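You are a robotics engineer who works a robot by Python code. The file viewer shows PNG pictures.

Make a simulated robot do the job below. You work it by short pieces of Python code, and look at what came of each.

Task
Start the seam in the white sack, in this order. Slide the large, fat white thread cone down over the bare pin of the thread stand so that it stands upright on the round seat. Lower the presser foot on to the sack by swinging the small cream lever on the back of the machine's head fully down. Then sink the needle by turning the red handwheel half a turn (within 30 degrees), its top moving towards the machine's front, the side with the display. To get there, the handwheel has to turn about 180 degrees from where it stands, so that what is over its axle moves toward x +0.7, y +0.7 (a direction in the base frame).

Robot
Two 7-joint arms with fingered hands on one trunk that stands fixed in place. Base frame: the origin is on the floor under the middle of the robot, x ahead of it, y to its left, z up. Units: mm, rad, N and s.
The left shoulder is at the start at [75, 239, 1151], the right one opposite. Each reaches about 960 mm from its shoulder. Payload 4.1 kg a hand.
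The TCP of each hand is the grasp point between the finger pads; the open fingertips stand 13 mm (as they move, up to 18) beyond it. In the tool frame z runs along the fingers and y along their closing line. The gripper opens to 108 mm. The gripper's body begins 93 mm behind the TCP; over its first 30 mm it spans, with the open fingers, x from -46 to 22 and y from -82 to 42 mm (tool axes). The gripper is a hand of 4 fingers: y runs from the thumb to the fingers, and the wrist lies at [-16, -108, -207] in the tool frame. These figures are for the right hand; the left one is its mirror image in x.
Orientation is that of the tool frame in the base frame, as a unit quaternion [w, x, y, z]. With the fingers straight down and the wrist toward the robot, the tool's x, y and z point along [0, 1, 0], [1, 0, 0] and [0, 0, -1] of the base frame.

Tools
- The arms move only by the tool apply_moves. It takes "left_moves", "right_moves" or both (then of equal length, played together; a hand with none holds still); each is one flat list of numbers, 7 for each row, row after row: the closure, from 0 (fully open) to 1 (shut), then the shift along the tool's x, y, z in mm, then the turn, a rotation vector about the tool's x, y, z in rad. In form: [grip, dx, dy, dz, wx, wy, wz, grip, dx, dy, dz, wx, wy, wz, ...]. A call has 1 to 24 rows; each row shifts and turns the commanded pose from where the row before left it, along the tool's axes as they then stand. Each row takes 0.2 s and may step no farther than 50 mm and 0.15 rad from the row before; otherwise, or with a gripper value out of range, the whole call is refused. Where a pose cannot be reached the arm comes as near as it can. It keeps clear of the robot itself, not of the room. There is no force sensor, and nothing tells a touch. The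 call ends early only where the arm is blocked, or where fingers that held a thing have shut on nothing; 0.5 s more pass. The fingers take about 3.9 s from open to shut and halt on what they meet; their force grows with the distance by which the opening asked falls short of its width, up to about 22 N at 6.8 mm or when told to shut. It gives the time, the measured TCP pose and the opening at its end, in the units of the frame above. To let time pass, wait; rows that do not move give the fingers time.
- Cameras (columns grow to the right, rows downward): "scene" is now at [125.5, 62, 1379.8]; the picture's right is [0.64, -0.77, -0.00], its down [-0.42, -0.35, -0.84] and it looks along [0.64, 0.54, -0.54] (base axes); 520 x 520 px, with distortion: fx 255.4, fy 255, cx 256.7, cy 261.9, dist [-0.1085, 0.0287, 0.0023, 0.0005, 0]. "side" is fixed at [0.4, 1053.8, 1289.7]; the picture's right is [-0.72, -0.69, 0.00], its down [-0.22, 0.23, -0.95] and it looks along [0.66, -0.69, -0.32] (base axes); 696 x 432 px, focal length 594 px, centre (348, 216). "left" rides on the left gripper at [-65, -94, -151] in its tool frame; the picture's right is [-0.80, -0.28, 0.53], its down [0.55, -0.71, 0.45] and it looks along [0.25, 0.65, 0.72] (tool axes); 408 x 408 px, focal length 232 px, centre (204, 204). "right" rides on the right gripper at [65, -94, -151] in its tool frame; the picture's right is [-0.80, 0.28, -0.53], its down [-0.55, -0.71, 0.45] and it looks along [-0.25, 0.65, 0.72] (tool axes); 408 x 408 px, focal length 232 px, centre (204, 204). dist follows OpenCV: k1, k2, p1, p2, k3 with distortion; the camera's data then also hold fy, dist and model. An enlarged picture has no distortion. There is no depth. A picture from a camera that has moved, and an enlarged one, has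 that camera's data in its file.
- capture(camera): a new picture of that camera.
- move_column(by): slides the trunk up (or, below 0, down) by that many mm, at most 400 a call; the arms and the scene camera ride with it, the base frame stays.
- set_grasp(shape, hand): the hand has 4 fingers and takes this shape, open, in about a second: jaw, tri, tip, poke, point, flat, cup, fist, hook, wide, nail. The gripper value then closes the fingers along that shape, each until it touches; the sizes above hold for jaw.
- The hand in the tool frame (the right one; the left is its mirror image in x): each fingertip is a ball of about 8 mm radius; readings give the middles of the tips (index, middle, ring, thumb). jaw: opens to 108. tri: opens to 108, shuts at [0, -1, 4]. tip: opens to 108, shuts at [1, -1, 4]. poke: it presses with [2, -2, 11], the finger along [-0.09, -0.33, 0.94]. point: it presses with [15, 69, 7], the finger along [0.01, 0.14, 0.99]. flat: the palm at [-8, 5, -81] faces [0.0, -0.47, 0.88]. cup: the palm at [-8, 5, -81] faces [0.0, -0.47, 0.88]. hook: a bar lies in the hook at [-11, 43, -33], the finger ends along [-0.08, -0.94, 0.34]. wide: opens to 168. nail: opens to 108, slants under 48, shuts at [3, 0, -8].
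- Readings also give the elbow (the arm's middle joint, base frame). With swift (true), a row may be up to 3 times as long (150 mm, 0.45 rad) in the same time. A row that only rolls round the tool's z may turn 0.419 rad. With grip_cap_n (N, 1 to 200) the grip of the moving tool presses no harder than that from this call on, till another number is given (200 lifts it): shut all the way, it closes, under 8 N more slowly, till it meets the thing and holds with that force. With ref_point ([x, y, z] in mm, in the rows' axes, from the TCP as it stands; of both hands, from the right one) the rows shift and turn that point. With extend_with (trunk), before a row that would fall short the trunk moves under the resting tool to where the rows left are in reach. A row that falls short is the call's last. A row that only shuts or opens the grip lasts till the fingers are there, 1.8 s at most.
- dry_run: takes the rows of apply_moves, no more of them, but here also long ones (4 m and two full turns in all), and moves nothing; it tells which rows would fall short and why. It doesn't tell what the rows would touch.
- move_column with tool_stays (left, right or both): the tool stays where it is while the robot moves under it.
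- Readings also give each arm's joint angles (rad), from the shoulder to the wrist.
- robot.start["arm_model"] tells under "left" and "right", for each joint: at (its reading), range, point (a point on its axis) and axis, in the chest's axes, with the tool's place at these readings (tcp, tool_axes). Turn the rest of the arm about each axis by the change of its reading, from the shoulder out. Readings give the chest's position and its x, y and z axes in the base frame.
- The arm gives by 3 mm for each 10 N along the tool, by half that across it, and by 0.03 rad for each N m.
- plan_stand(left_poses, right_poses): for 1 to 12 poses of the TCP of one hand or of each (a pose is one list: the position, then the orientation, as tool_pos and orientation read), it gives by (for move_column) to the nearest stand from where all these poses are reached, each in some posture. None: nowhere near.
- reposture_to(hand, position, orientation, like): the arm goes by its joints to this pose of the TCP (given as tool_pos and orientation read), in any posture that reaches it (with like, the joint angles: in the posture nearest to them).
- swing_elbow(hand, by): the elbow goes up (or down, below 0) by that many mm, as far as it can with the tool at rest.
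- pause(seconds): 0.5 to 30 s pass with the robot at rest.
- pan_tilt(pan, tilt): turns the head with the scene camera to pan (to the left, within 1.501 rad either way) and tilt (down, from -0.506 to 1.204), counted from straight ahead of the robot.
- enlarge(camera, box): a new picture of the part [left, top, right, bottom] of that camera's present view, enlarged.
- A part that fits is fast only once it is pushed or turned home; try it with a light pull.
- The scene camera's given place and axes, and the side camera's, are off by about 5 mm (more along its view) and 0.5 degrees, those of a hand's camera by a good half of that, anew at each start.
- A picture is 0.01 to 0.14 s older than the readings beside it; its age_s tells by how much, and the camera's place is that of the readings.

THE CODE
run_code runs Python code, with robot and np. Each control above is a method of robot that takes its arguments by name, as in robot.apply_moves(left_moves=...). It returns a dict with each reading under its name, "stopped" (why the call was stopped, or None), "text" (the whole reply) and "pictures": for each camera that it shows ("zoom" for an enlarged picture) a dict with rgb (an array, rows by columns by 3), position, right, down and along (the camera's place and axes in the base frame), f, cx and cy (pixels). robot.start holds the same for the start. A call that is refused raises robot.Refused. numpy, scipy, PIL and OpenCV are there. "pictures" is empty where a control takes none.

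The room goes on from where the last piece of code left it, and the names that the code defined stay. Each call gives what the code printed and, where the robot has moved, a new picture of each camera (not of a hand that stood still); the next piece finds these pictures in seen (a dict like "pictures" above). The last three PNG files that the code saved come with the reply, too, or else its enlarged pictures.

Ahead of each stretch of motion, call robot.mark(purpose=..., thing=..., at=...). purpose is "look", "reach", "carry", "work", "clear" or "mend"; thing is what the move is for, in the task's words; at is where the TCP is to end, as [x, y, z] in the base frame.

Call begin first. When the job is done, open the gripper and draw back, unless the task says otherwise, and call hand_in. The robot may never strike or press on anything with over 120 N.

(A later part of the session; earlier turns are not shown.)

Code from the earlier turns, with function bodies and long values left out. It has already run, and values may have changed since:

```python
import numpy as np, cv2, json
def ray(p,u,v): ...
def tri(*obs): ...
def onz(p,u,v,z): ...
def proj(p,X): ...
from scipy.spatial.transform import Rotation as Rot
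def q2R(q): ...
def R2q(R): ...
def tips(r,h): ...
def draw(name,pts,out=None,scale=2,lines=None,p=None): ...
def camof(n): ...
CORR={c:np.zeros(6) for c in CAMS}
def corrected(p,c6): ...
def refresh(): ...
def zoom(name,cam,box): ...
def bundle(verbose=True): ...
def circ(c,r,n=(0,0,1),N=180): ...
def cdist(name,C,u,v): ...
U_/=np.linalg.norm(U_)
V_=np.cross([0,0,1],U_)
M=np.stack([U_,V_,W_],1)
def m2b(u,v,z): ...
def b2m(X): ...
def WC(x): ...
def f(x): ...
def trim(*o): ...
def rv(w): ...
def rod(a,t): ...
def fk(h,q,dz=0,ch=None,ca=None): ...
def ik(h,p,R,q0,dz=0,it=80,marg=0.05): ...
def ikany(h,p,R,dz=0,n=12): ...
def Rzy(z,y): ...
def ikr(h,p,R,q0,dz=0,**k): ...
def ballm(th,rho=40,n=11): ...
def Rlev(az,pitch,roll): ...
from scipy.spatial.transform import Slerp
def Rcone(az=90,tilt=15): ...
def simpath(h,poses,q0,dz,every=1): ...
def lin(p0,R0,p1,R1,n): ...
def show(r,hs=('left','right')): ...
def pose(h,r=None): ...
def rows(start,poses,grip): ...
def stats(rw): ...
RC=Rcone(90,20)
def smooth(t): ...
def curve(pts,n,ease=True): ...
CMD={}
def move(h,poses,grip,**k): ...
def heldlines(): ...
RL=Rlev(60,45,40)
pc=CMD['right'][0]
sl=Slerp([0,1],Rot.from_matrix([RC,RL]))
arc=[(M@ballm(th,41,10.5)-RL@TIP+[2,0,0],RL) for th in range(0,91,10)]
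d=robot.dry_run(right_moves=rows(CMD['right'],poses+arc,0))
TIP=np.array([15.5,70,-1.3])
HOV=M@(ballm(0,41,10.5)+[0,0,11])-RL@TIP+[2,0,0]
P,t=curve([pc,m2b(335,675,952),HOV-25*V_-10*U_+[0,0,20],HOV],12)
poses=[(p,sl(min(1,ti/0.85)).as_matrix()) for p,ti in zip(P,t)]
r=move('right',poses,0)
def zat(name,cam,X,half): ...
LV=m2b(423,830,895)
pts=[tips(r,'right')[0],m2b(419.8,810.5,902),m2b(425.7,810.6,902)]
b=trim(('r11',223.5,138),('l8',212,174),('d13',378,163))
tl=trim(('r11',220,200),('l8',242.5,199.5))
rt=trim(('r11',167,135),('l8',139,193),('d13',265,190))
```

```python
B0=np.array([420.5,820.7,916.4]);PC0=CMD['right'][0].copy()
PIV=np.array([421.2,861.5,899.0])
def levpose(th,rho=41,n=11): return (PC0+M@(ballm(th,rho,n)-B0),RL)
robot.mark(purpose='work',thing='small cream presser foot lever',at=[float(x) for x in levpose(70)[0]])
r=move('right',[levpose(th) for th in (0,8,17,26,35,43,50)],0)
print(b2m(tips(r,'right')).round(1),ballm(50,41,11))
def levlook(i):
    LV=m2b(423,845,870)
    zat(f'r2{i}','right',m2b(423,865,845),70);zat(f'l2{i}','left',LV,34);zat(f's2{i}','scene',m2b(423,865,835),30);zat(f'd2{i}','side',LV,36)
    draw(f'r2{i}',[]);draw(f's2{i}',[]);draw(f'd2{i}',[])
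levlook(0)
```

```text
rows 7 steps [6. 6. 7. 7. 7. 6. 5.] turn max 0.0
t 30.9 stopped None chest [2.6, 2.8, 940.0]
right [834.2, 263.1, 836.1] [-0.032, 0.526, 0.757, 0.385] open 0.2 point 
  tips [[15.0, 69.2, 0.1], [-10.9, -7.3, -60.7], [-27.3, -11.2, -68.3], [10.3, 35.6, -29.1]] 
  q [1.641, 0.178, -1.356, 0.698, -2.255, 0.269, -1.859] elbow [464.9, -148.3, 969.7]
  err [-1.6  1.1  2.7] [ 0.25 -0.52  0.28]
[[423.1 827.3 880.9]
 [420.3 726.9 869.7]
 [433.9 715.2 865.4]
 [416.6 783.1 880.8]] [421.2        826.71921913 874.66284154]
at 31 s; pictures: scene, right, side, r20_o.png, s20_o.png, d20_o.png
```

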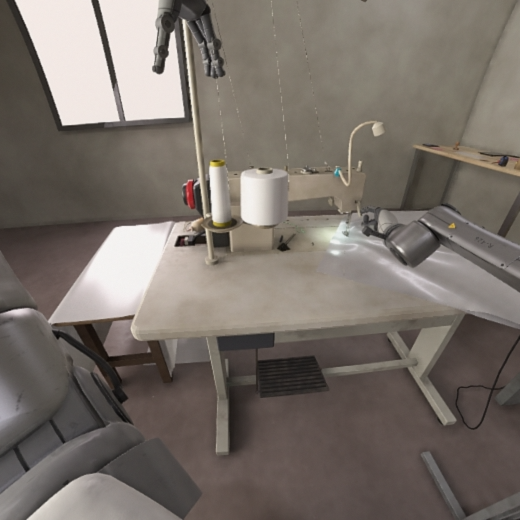

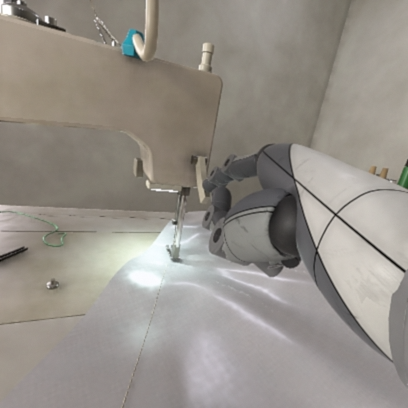

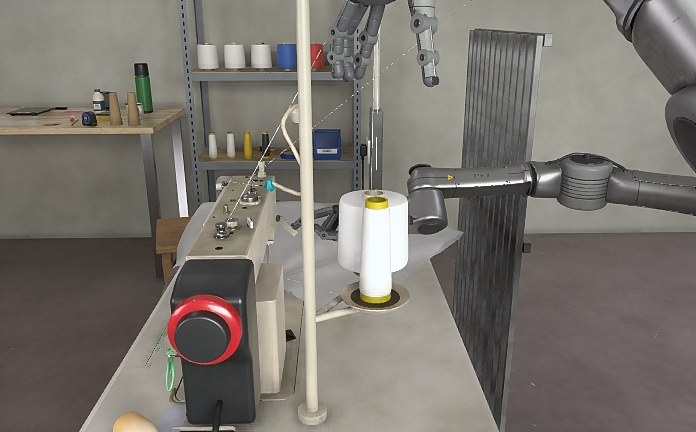

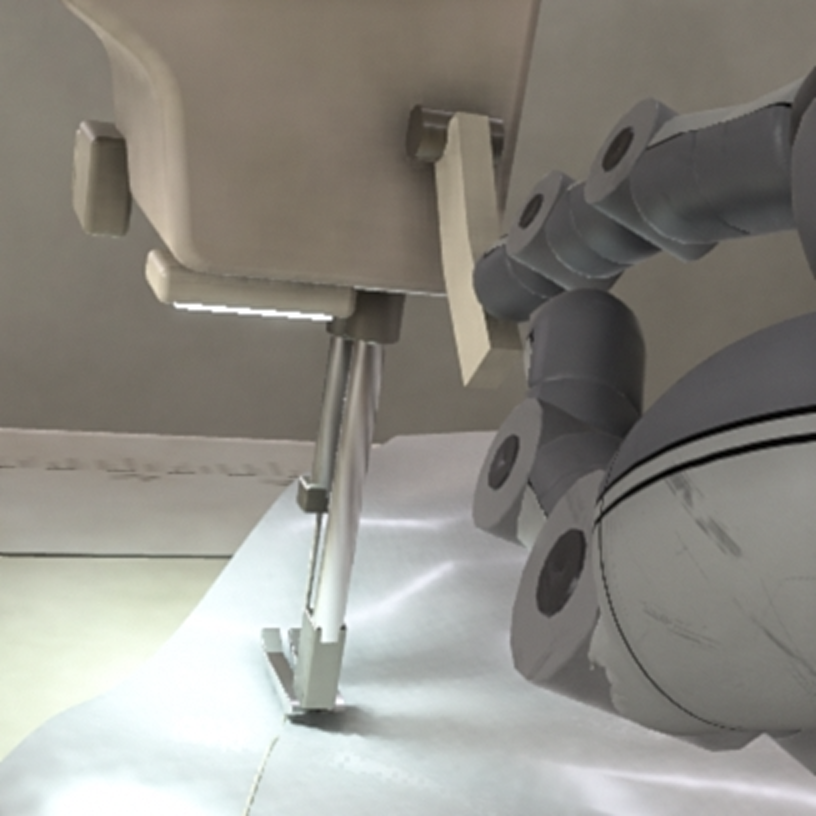

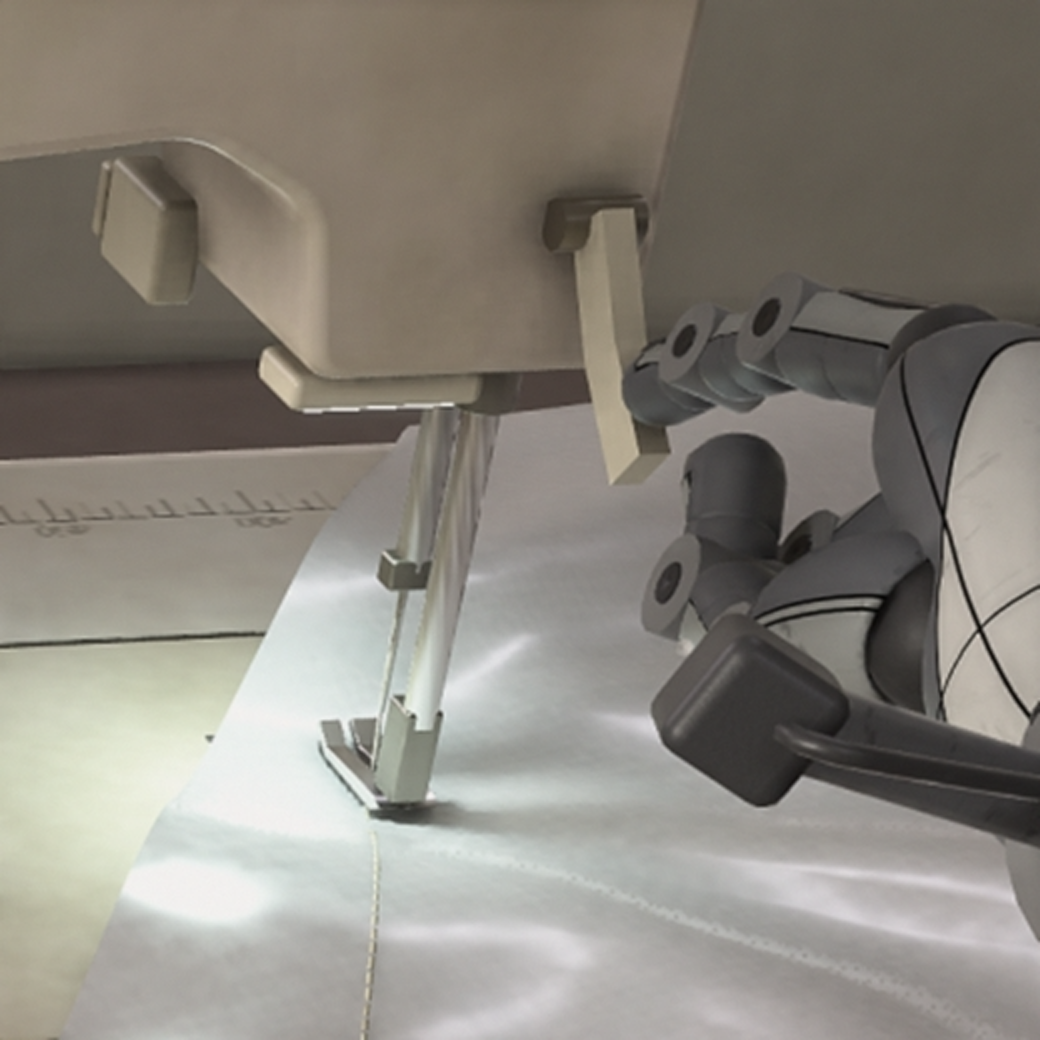

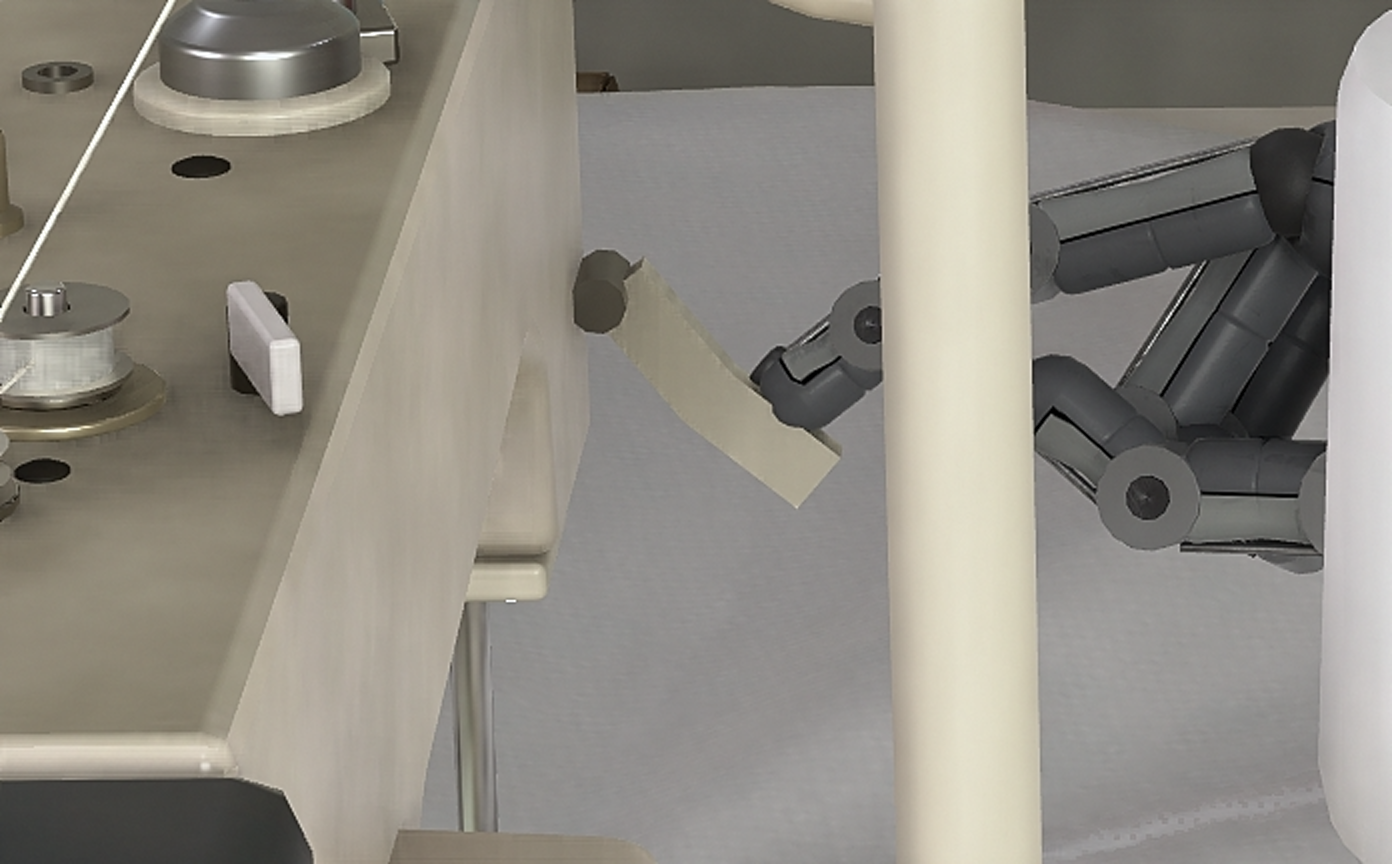

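```python
def onu(n,u_,v_,uu):
    c,d=ray(n,u_,v_);return b2m(c+d*(uu-c@U_)/(d@U_))
def levang(n,u_,v_):
    X=onu(n,u_,v_,419);d=X-PIV;print(X.round(1),'r',np.hypot(d[1],d[2]).round(1),'ang',(np.degrees(np.arctan2(-d[2],-d[1]))+3).round(1))
levang('d20',419.5,230)
r=move('right',[levpose(th) for th in (56,62,66)],0)
print(b2m(tips(r,'right')).round(1),ballm(66,41,11))
levlook(1)
```

```text
[419.  821.7 867.6] r 50.6 ang 41.3
rows 3 steps [4. 4. 3.] turn max 0.0
t 31.9 stopped None chest [2.6, 2.8, 940.0]
right [841.5, 267.3, 827.3] [-0.031, 0.526, 0.757, 0.386] open 103.7 point 
  tips [[13.9, 66.3, -0.8], [-10.9, -7.3, -60.7], [-27.3, -11.2, -68.3], [10.3, 35.6, -29.1]] 
  q [1.644, 0.131, -1.408, 0.595, -2.119, 0.208, -1.958] elbow [460.2, -132.1, 966.2]
  err [ 0.  -0.4  2.6] [ 0.28 -0.67  0.23]
[[425.  832.5 870.8]
 [422.4 735.  860.8]
 [436.  723.2 856.6]
 [418.7 791.1 872. ]] [421.2        834.7747976  866.01873931]
at 32 s; pictures: scene, right, side, r21_o.png, s21_o.png, d21_o.png
```

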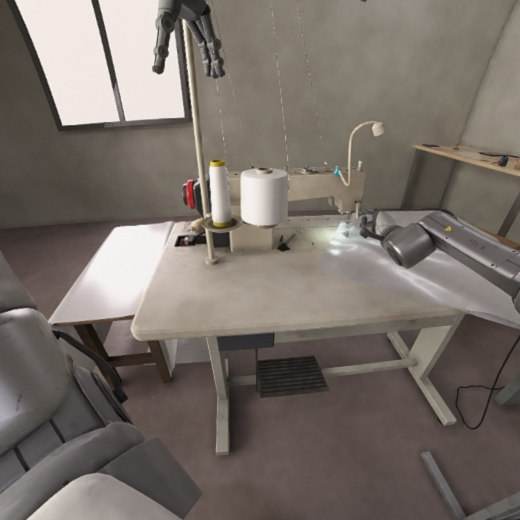

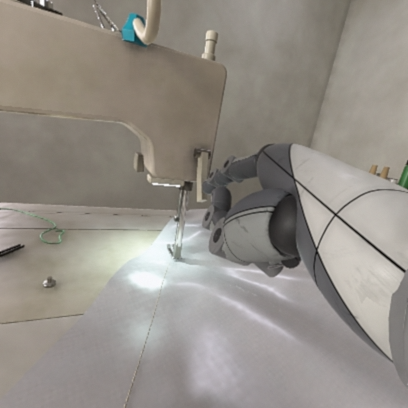

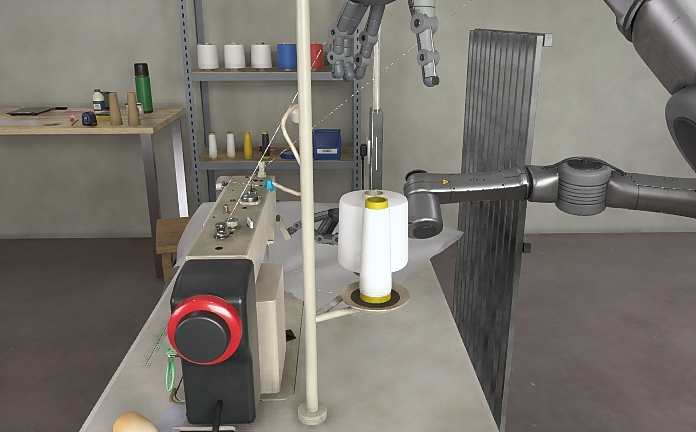

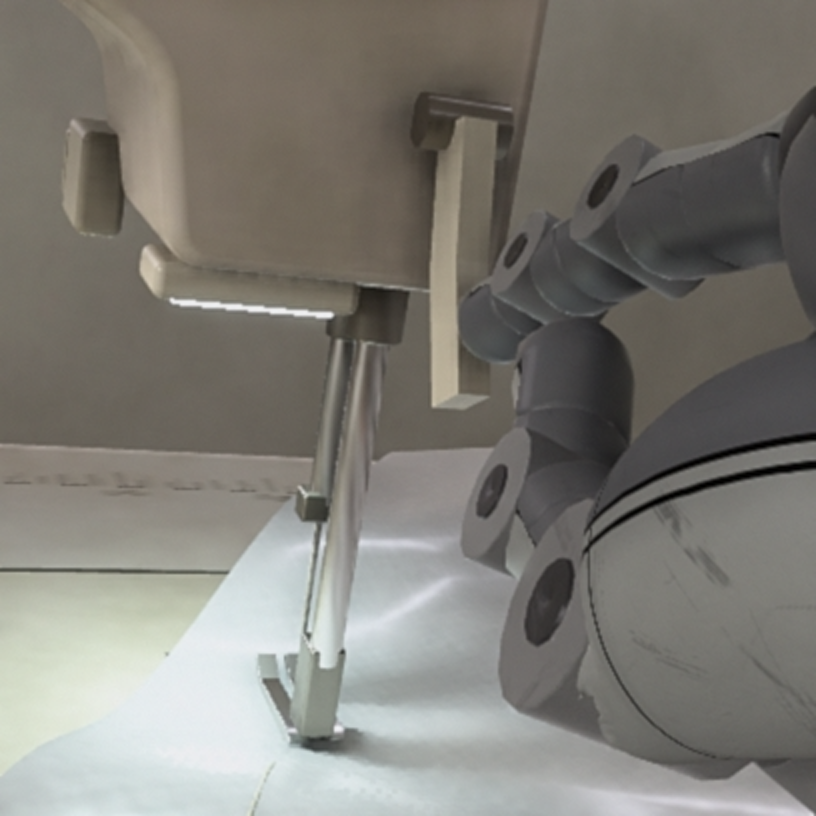

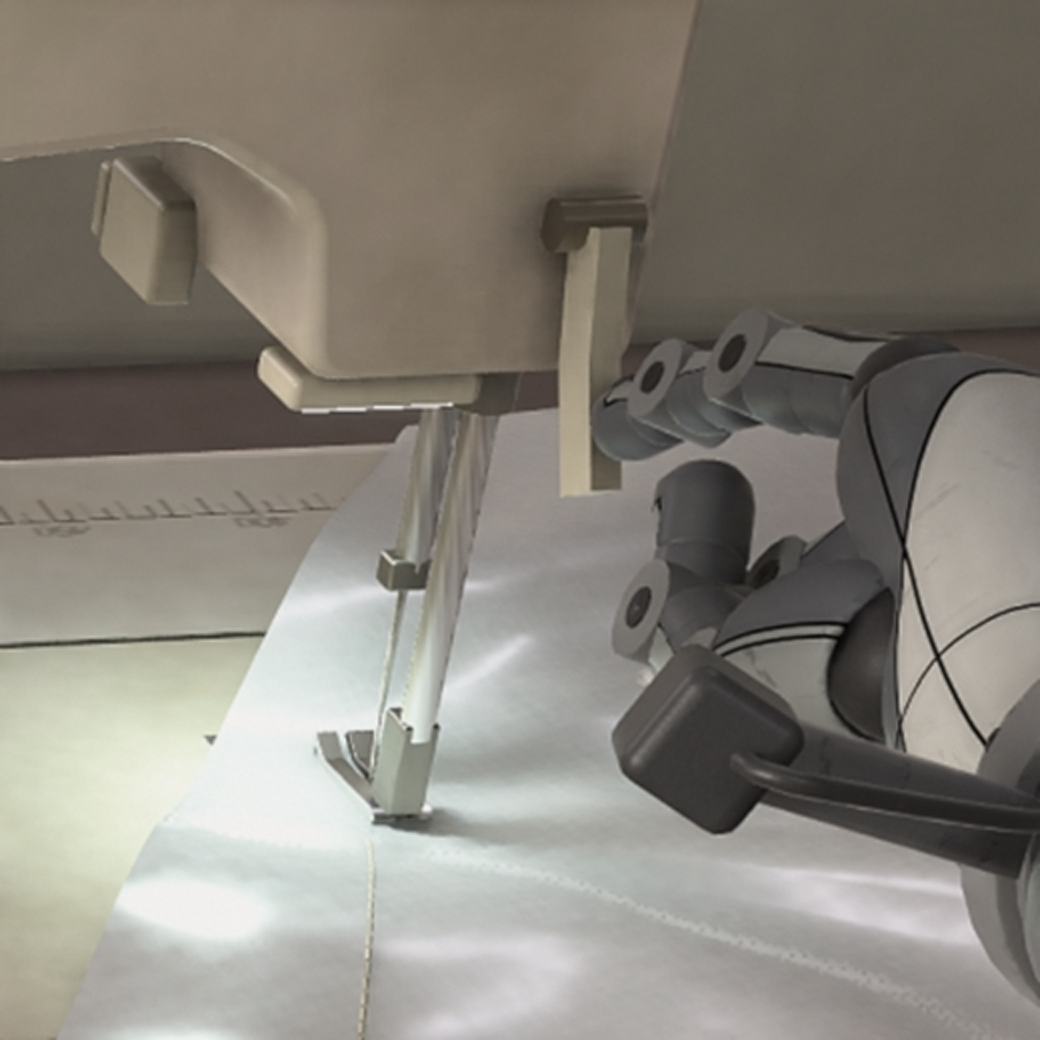

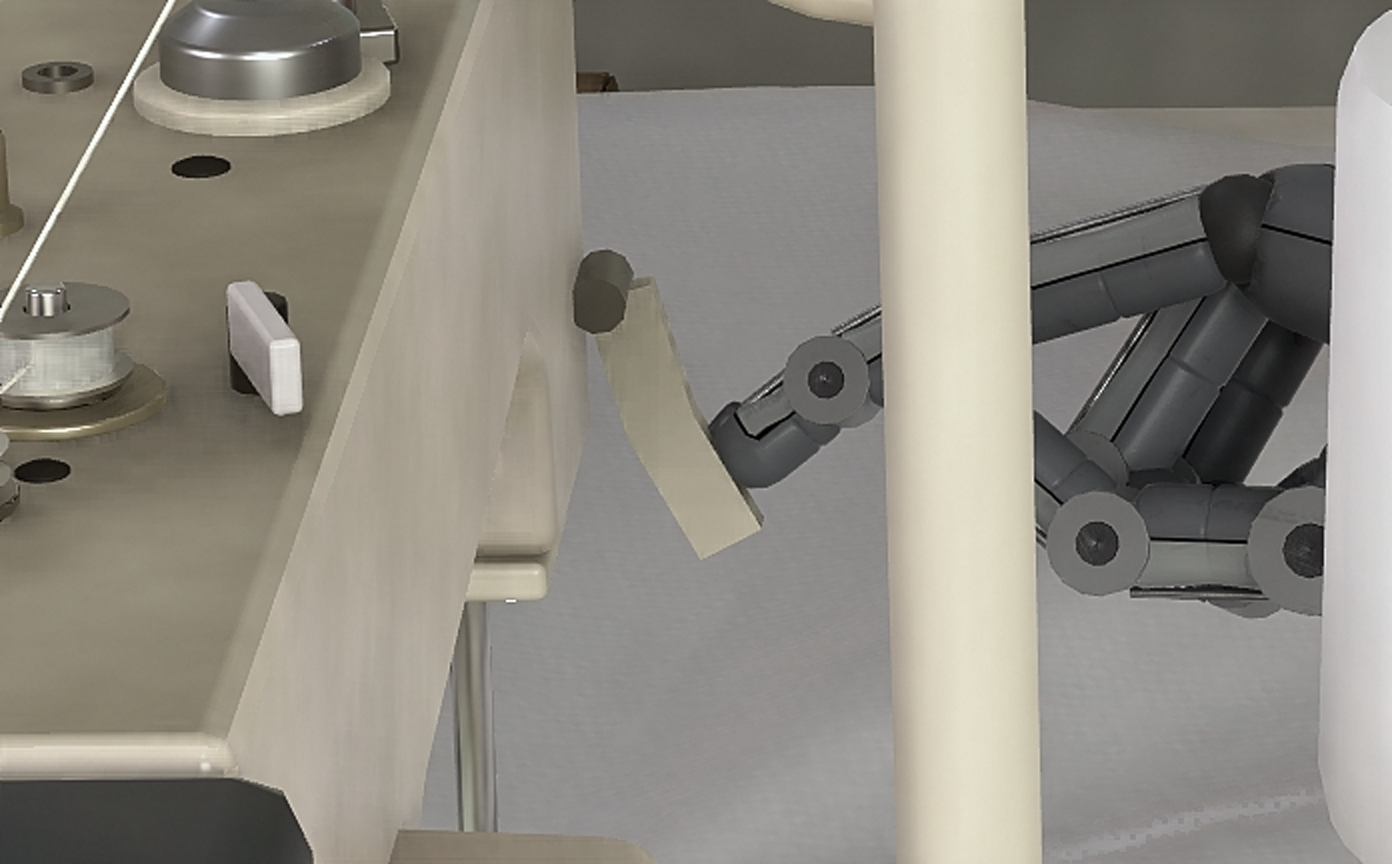

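```python
levang('d21',380.5,263.5)
r=move('right',[(levpose(th)[0]-du*U_,RL) for th,du in ((70,2),(74,3))],0)
print(b2m(tips(r,'right')).round(1),ballm(74,41,11))
levlook(2)
```

```text
[419.  835.6 855.3] r 50.8 ang 62.3
rows 2 steps [4. 3.] turn max 0.0
t 32.5 stopped None chest [2.2, 2.5, 940.1]
right [844.2, 272.7, 824.5] [-0.03, 0.528, 0.756, 0.387] open 103.7 point 
  tips [[14.3, 65.3, -0.3], [-10.9, -7.3, -60.7], [-27.3, -11.2, -68.3], [10.3, 35.6, -29.1]] 
  q [1.646, 0.103, -1.429, 0.543, -2.037, 0.182, -2.025] elbow [458.7, -123.7, 962.5]
  err [ 1.4 -0.6  3.2] [ 0.34 -0.72 -0.05]
[[422.4 837.8 867.3]
 [420.2 740.6 857.9]
 [433.8 728.8 853.7]
 [416.8 796.7 869.2]] [421.2        839.62498976 862.62028138]
at 33 s; pictures: scene, right, side, r22_o.png, s22_o.png, d22_o.png
```

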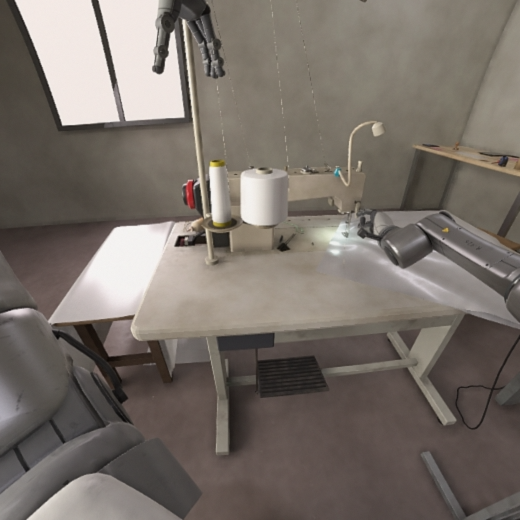

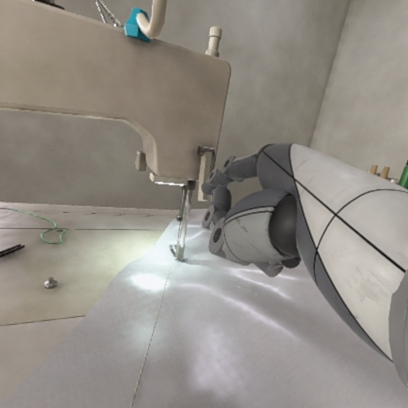

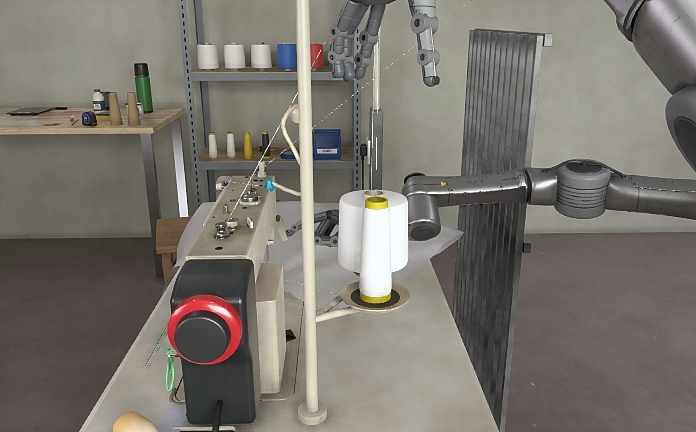

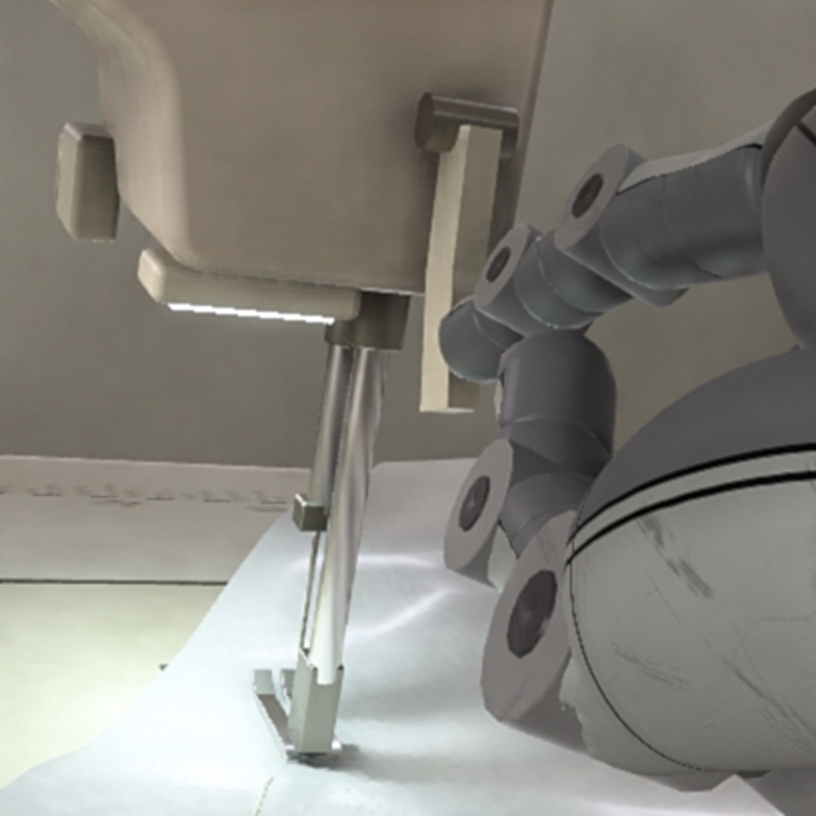

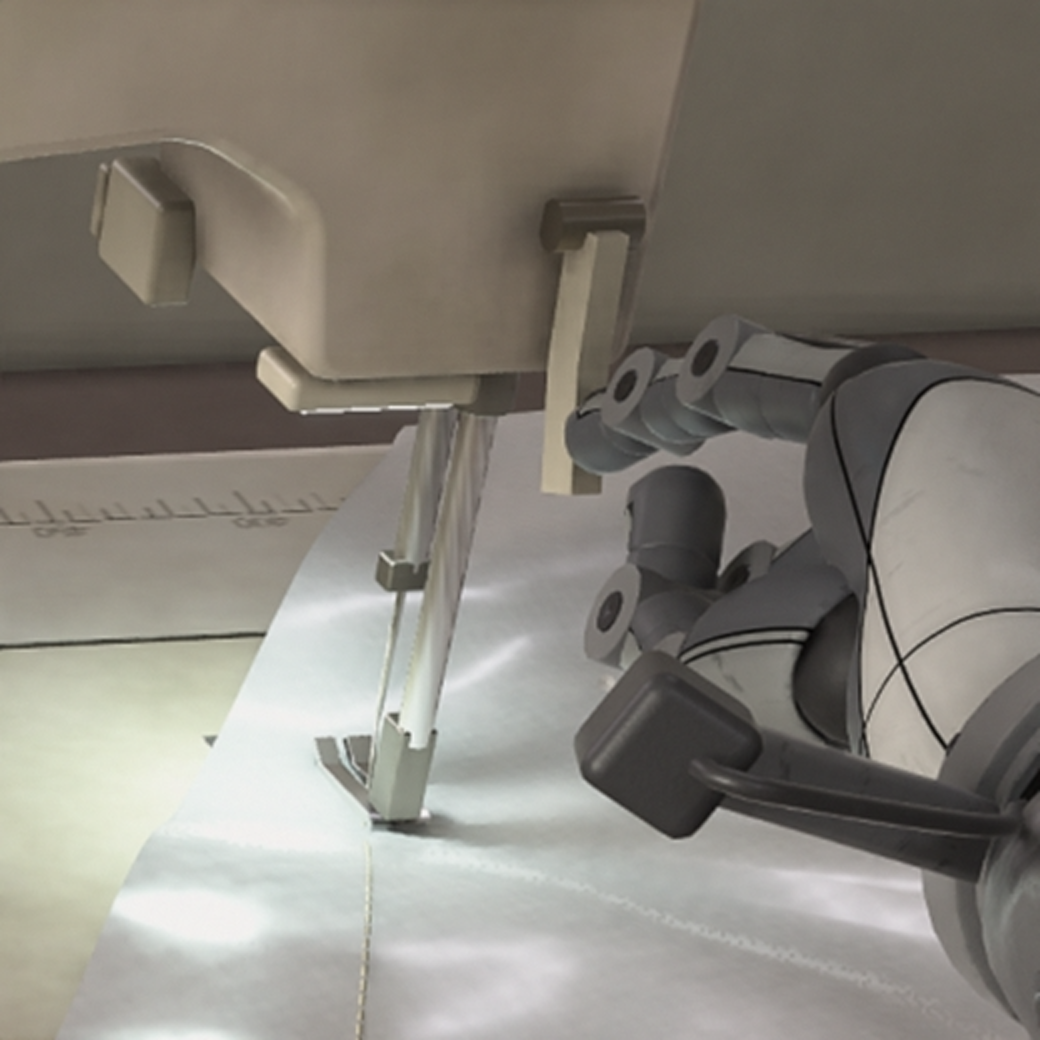

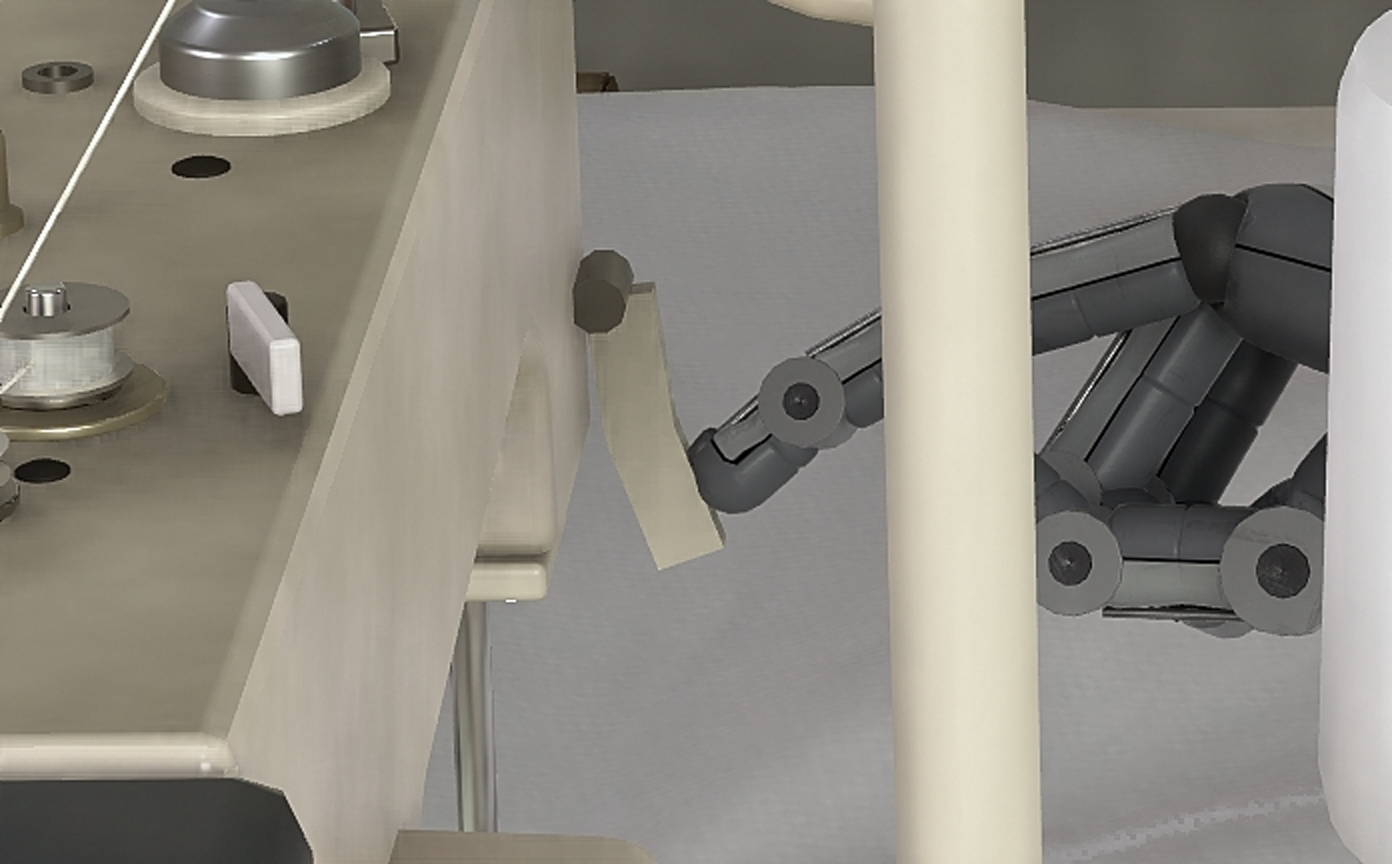

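```python
levang('d22',362,273.5)
r=move('right',[(levpose(th)[0]-du*U_,RL) for th,du in ((79,3),(83,3))],0)
print(b2m(tips(r,'right')).round(1),ballm(83,41,11))
levlook(3)
```

```text
[419.  842.1 851.6] r 51.2 ang 70.7
rows 2 steps [4. 3.] turn max 0.0
t 33.4 stopped None chest [0.2, -0.6, 940.7]
right [850.0, 273.0, 827.9] [-0.026, 0.521, 0.751, 0.404] open 103.7 point 
  tips [[15.5, 58.2, 2.7], [-10.9, -7.3, -60.7], [-27.3, -11.2, -68.3], [10.3, 35.6, -29.1]] 
  q [1.623, 0.063, -1.435, 0.443, -1.85, 0.11, -2.225] elbow [455.0, -112.3, 948.6]
  err [ 3.  -4.5  9.5] [ 1.82 -2.39  0.01]
[[421.2 838.2 867. ]
 [424.1 743.6 859.4]
 [437.7 732.  854.7]
 [420.6 799.3 872.8]] [421.2        845.58534925 859.64617056]
at 33 s; pictures: scene, right, side, r23_o.png, s23_o.png, d23_o.png
```

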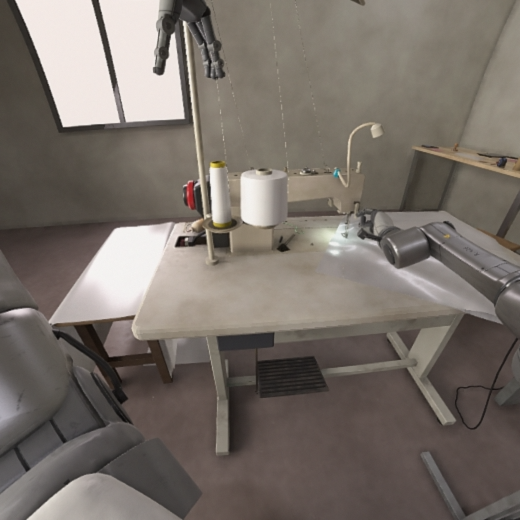

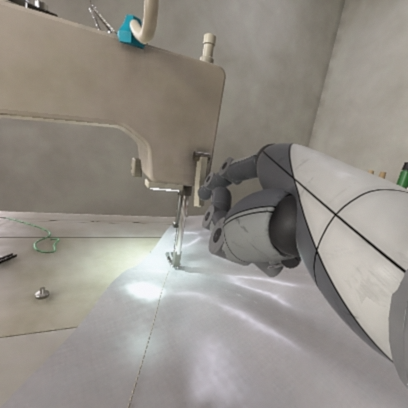

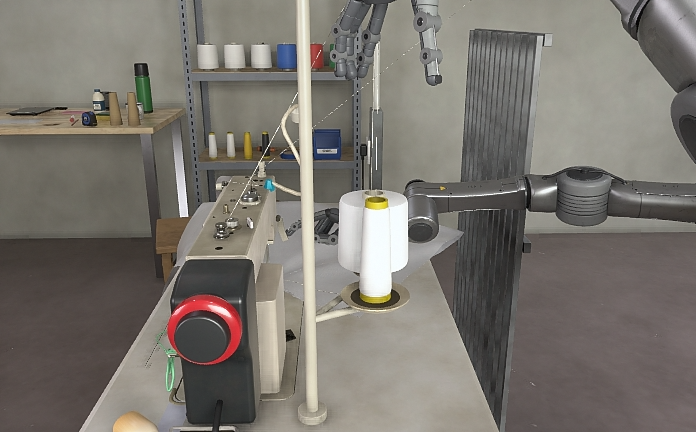

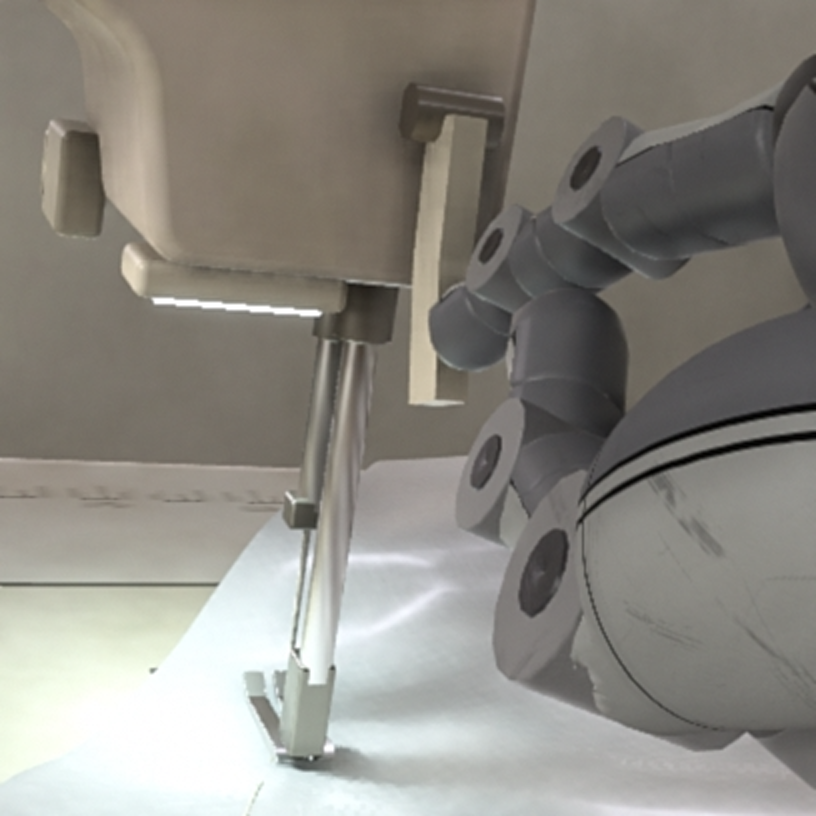

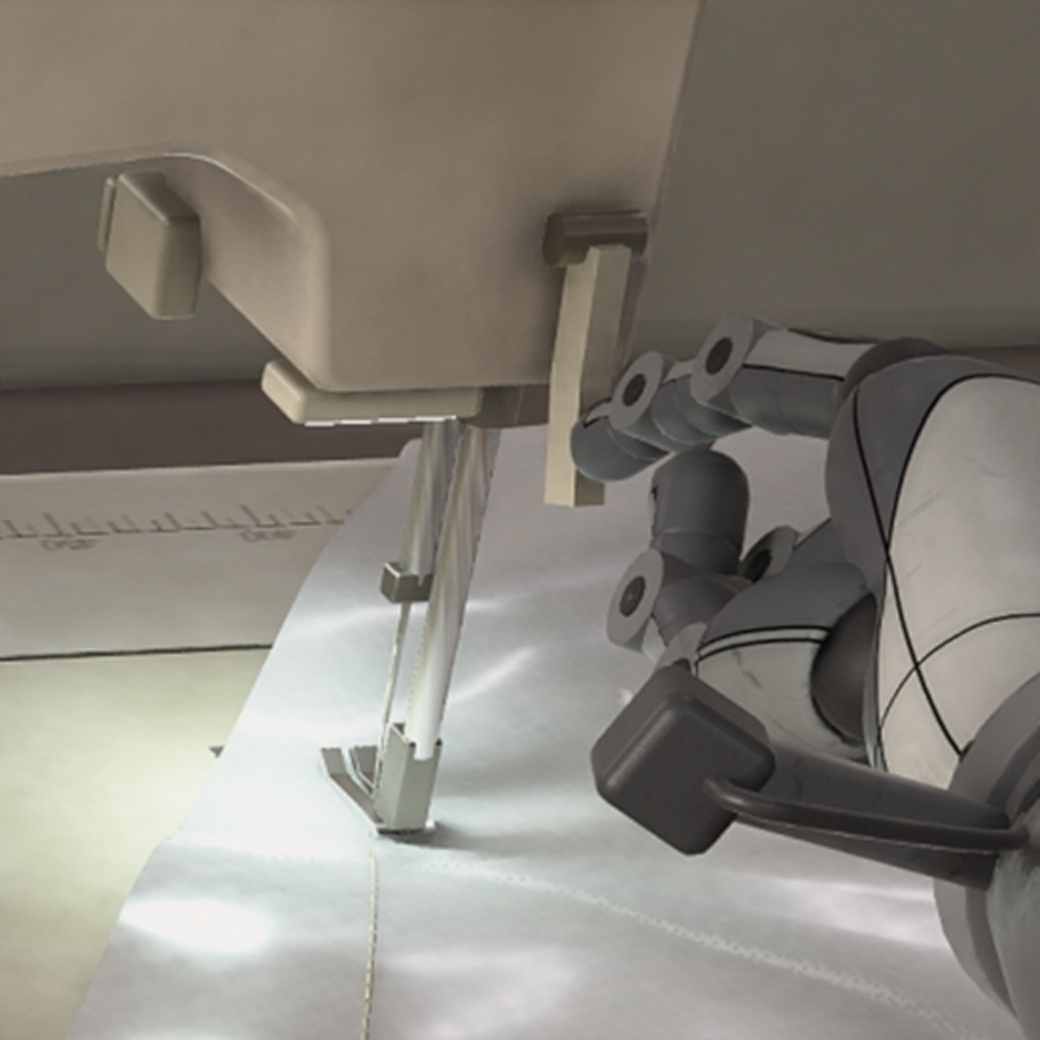

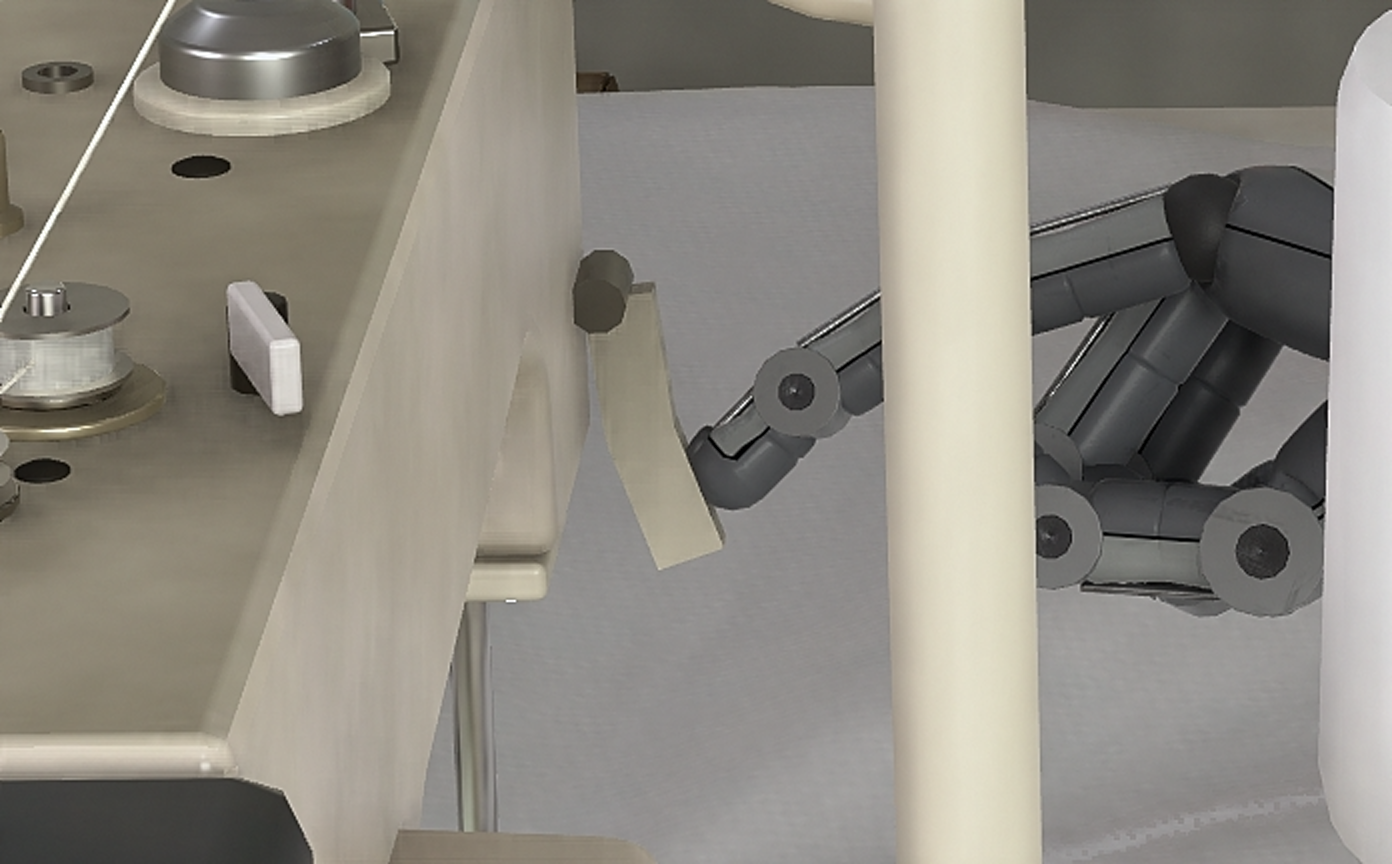

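```python
pc=CMD['right'][0]
END=pc+m2b(8,-115,62)
robot.mark(purpose='clear',thing='small cream presser foot lever',at=[float(x) for x in END])
P,t=curve([pc,pc+m2b(1,-25,13),END],7)
r=move('right',[(p,RL) for p in P],0)
show(r,['left'])
NB=m2b(421,890,825)
zat('r30','right',NB,45);zat('s30','scene',m2b(423,865,835),30);zat('d30','side',m2b(423,845,870),36)
draw('r30',[]);draw('s30',[]);draw('d30',[])
```

```text
rows 7 steps [11. 19. 23. 25. 23. 19. 11.] turn max 0.0
t 35.4 stopped None chest [3.0, 2.4, 942.1]
right [767.8, 190.4, 880.1] [-0.033, 0.528, 0.758, 0.382] open 0.2 point 
  tips [[14.9, 67.4, 0.0], [-10.9, -7.3, -60.7], [-27.3, -11.2, -68.3], [10.3, 35.6, -29.1]] 
  q [1.607, 0.501, -1.253, 1.319, -2.524, 0.578, -1.574] elbow [469.1, -271.1, 1000.7]
  err [-3.5 -0.2 -0.3] [ 0.   -0.17  0.22]
t 35.4 stopped None chest [3.0, 2.4, 942.1]
left [460.4, 493.0, 1227.4] [0.0, 0.707, 0.707, -0.001] open 107.5 jaw 
  tips [[-8.8, 61.9, 4.5], [9.8, 62.2, 4.1], [27.8, 62.4, -0.5], [7.2, -60.9, 1.6]] 
  q [0.077, 2.328, 0.581, 1.391, 2.189, -1.559, 0.264] elbow [81.6, 504.7, 1218.9]
at 35 s; pictures: scene, right, side, r30_o.png, s30_o.png, d30_o.png
```

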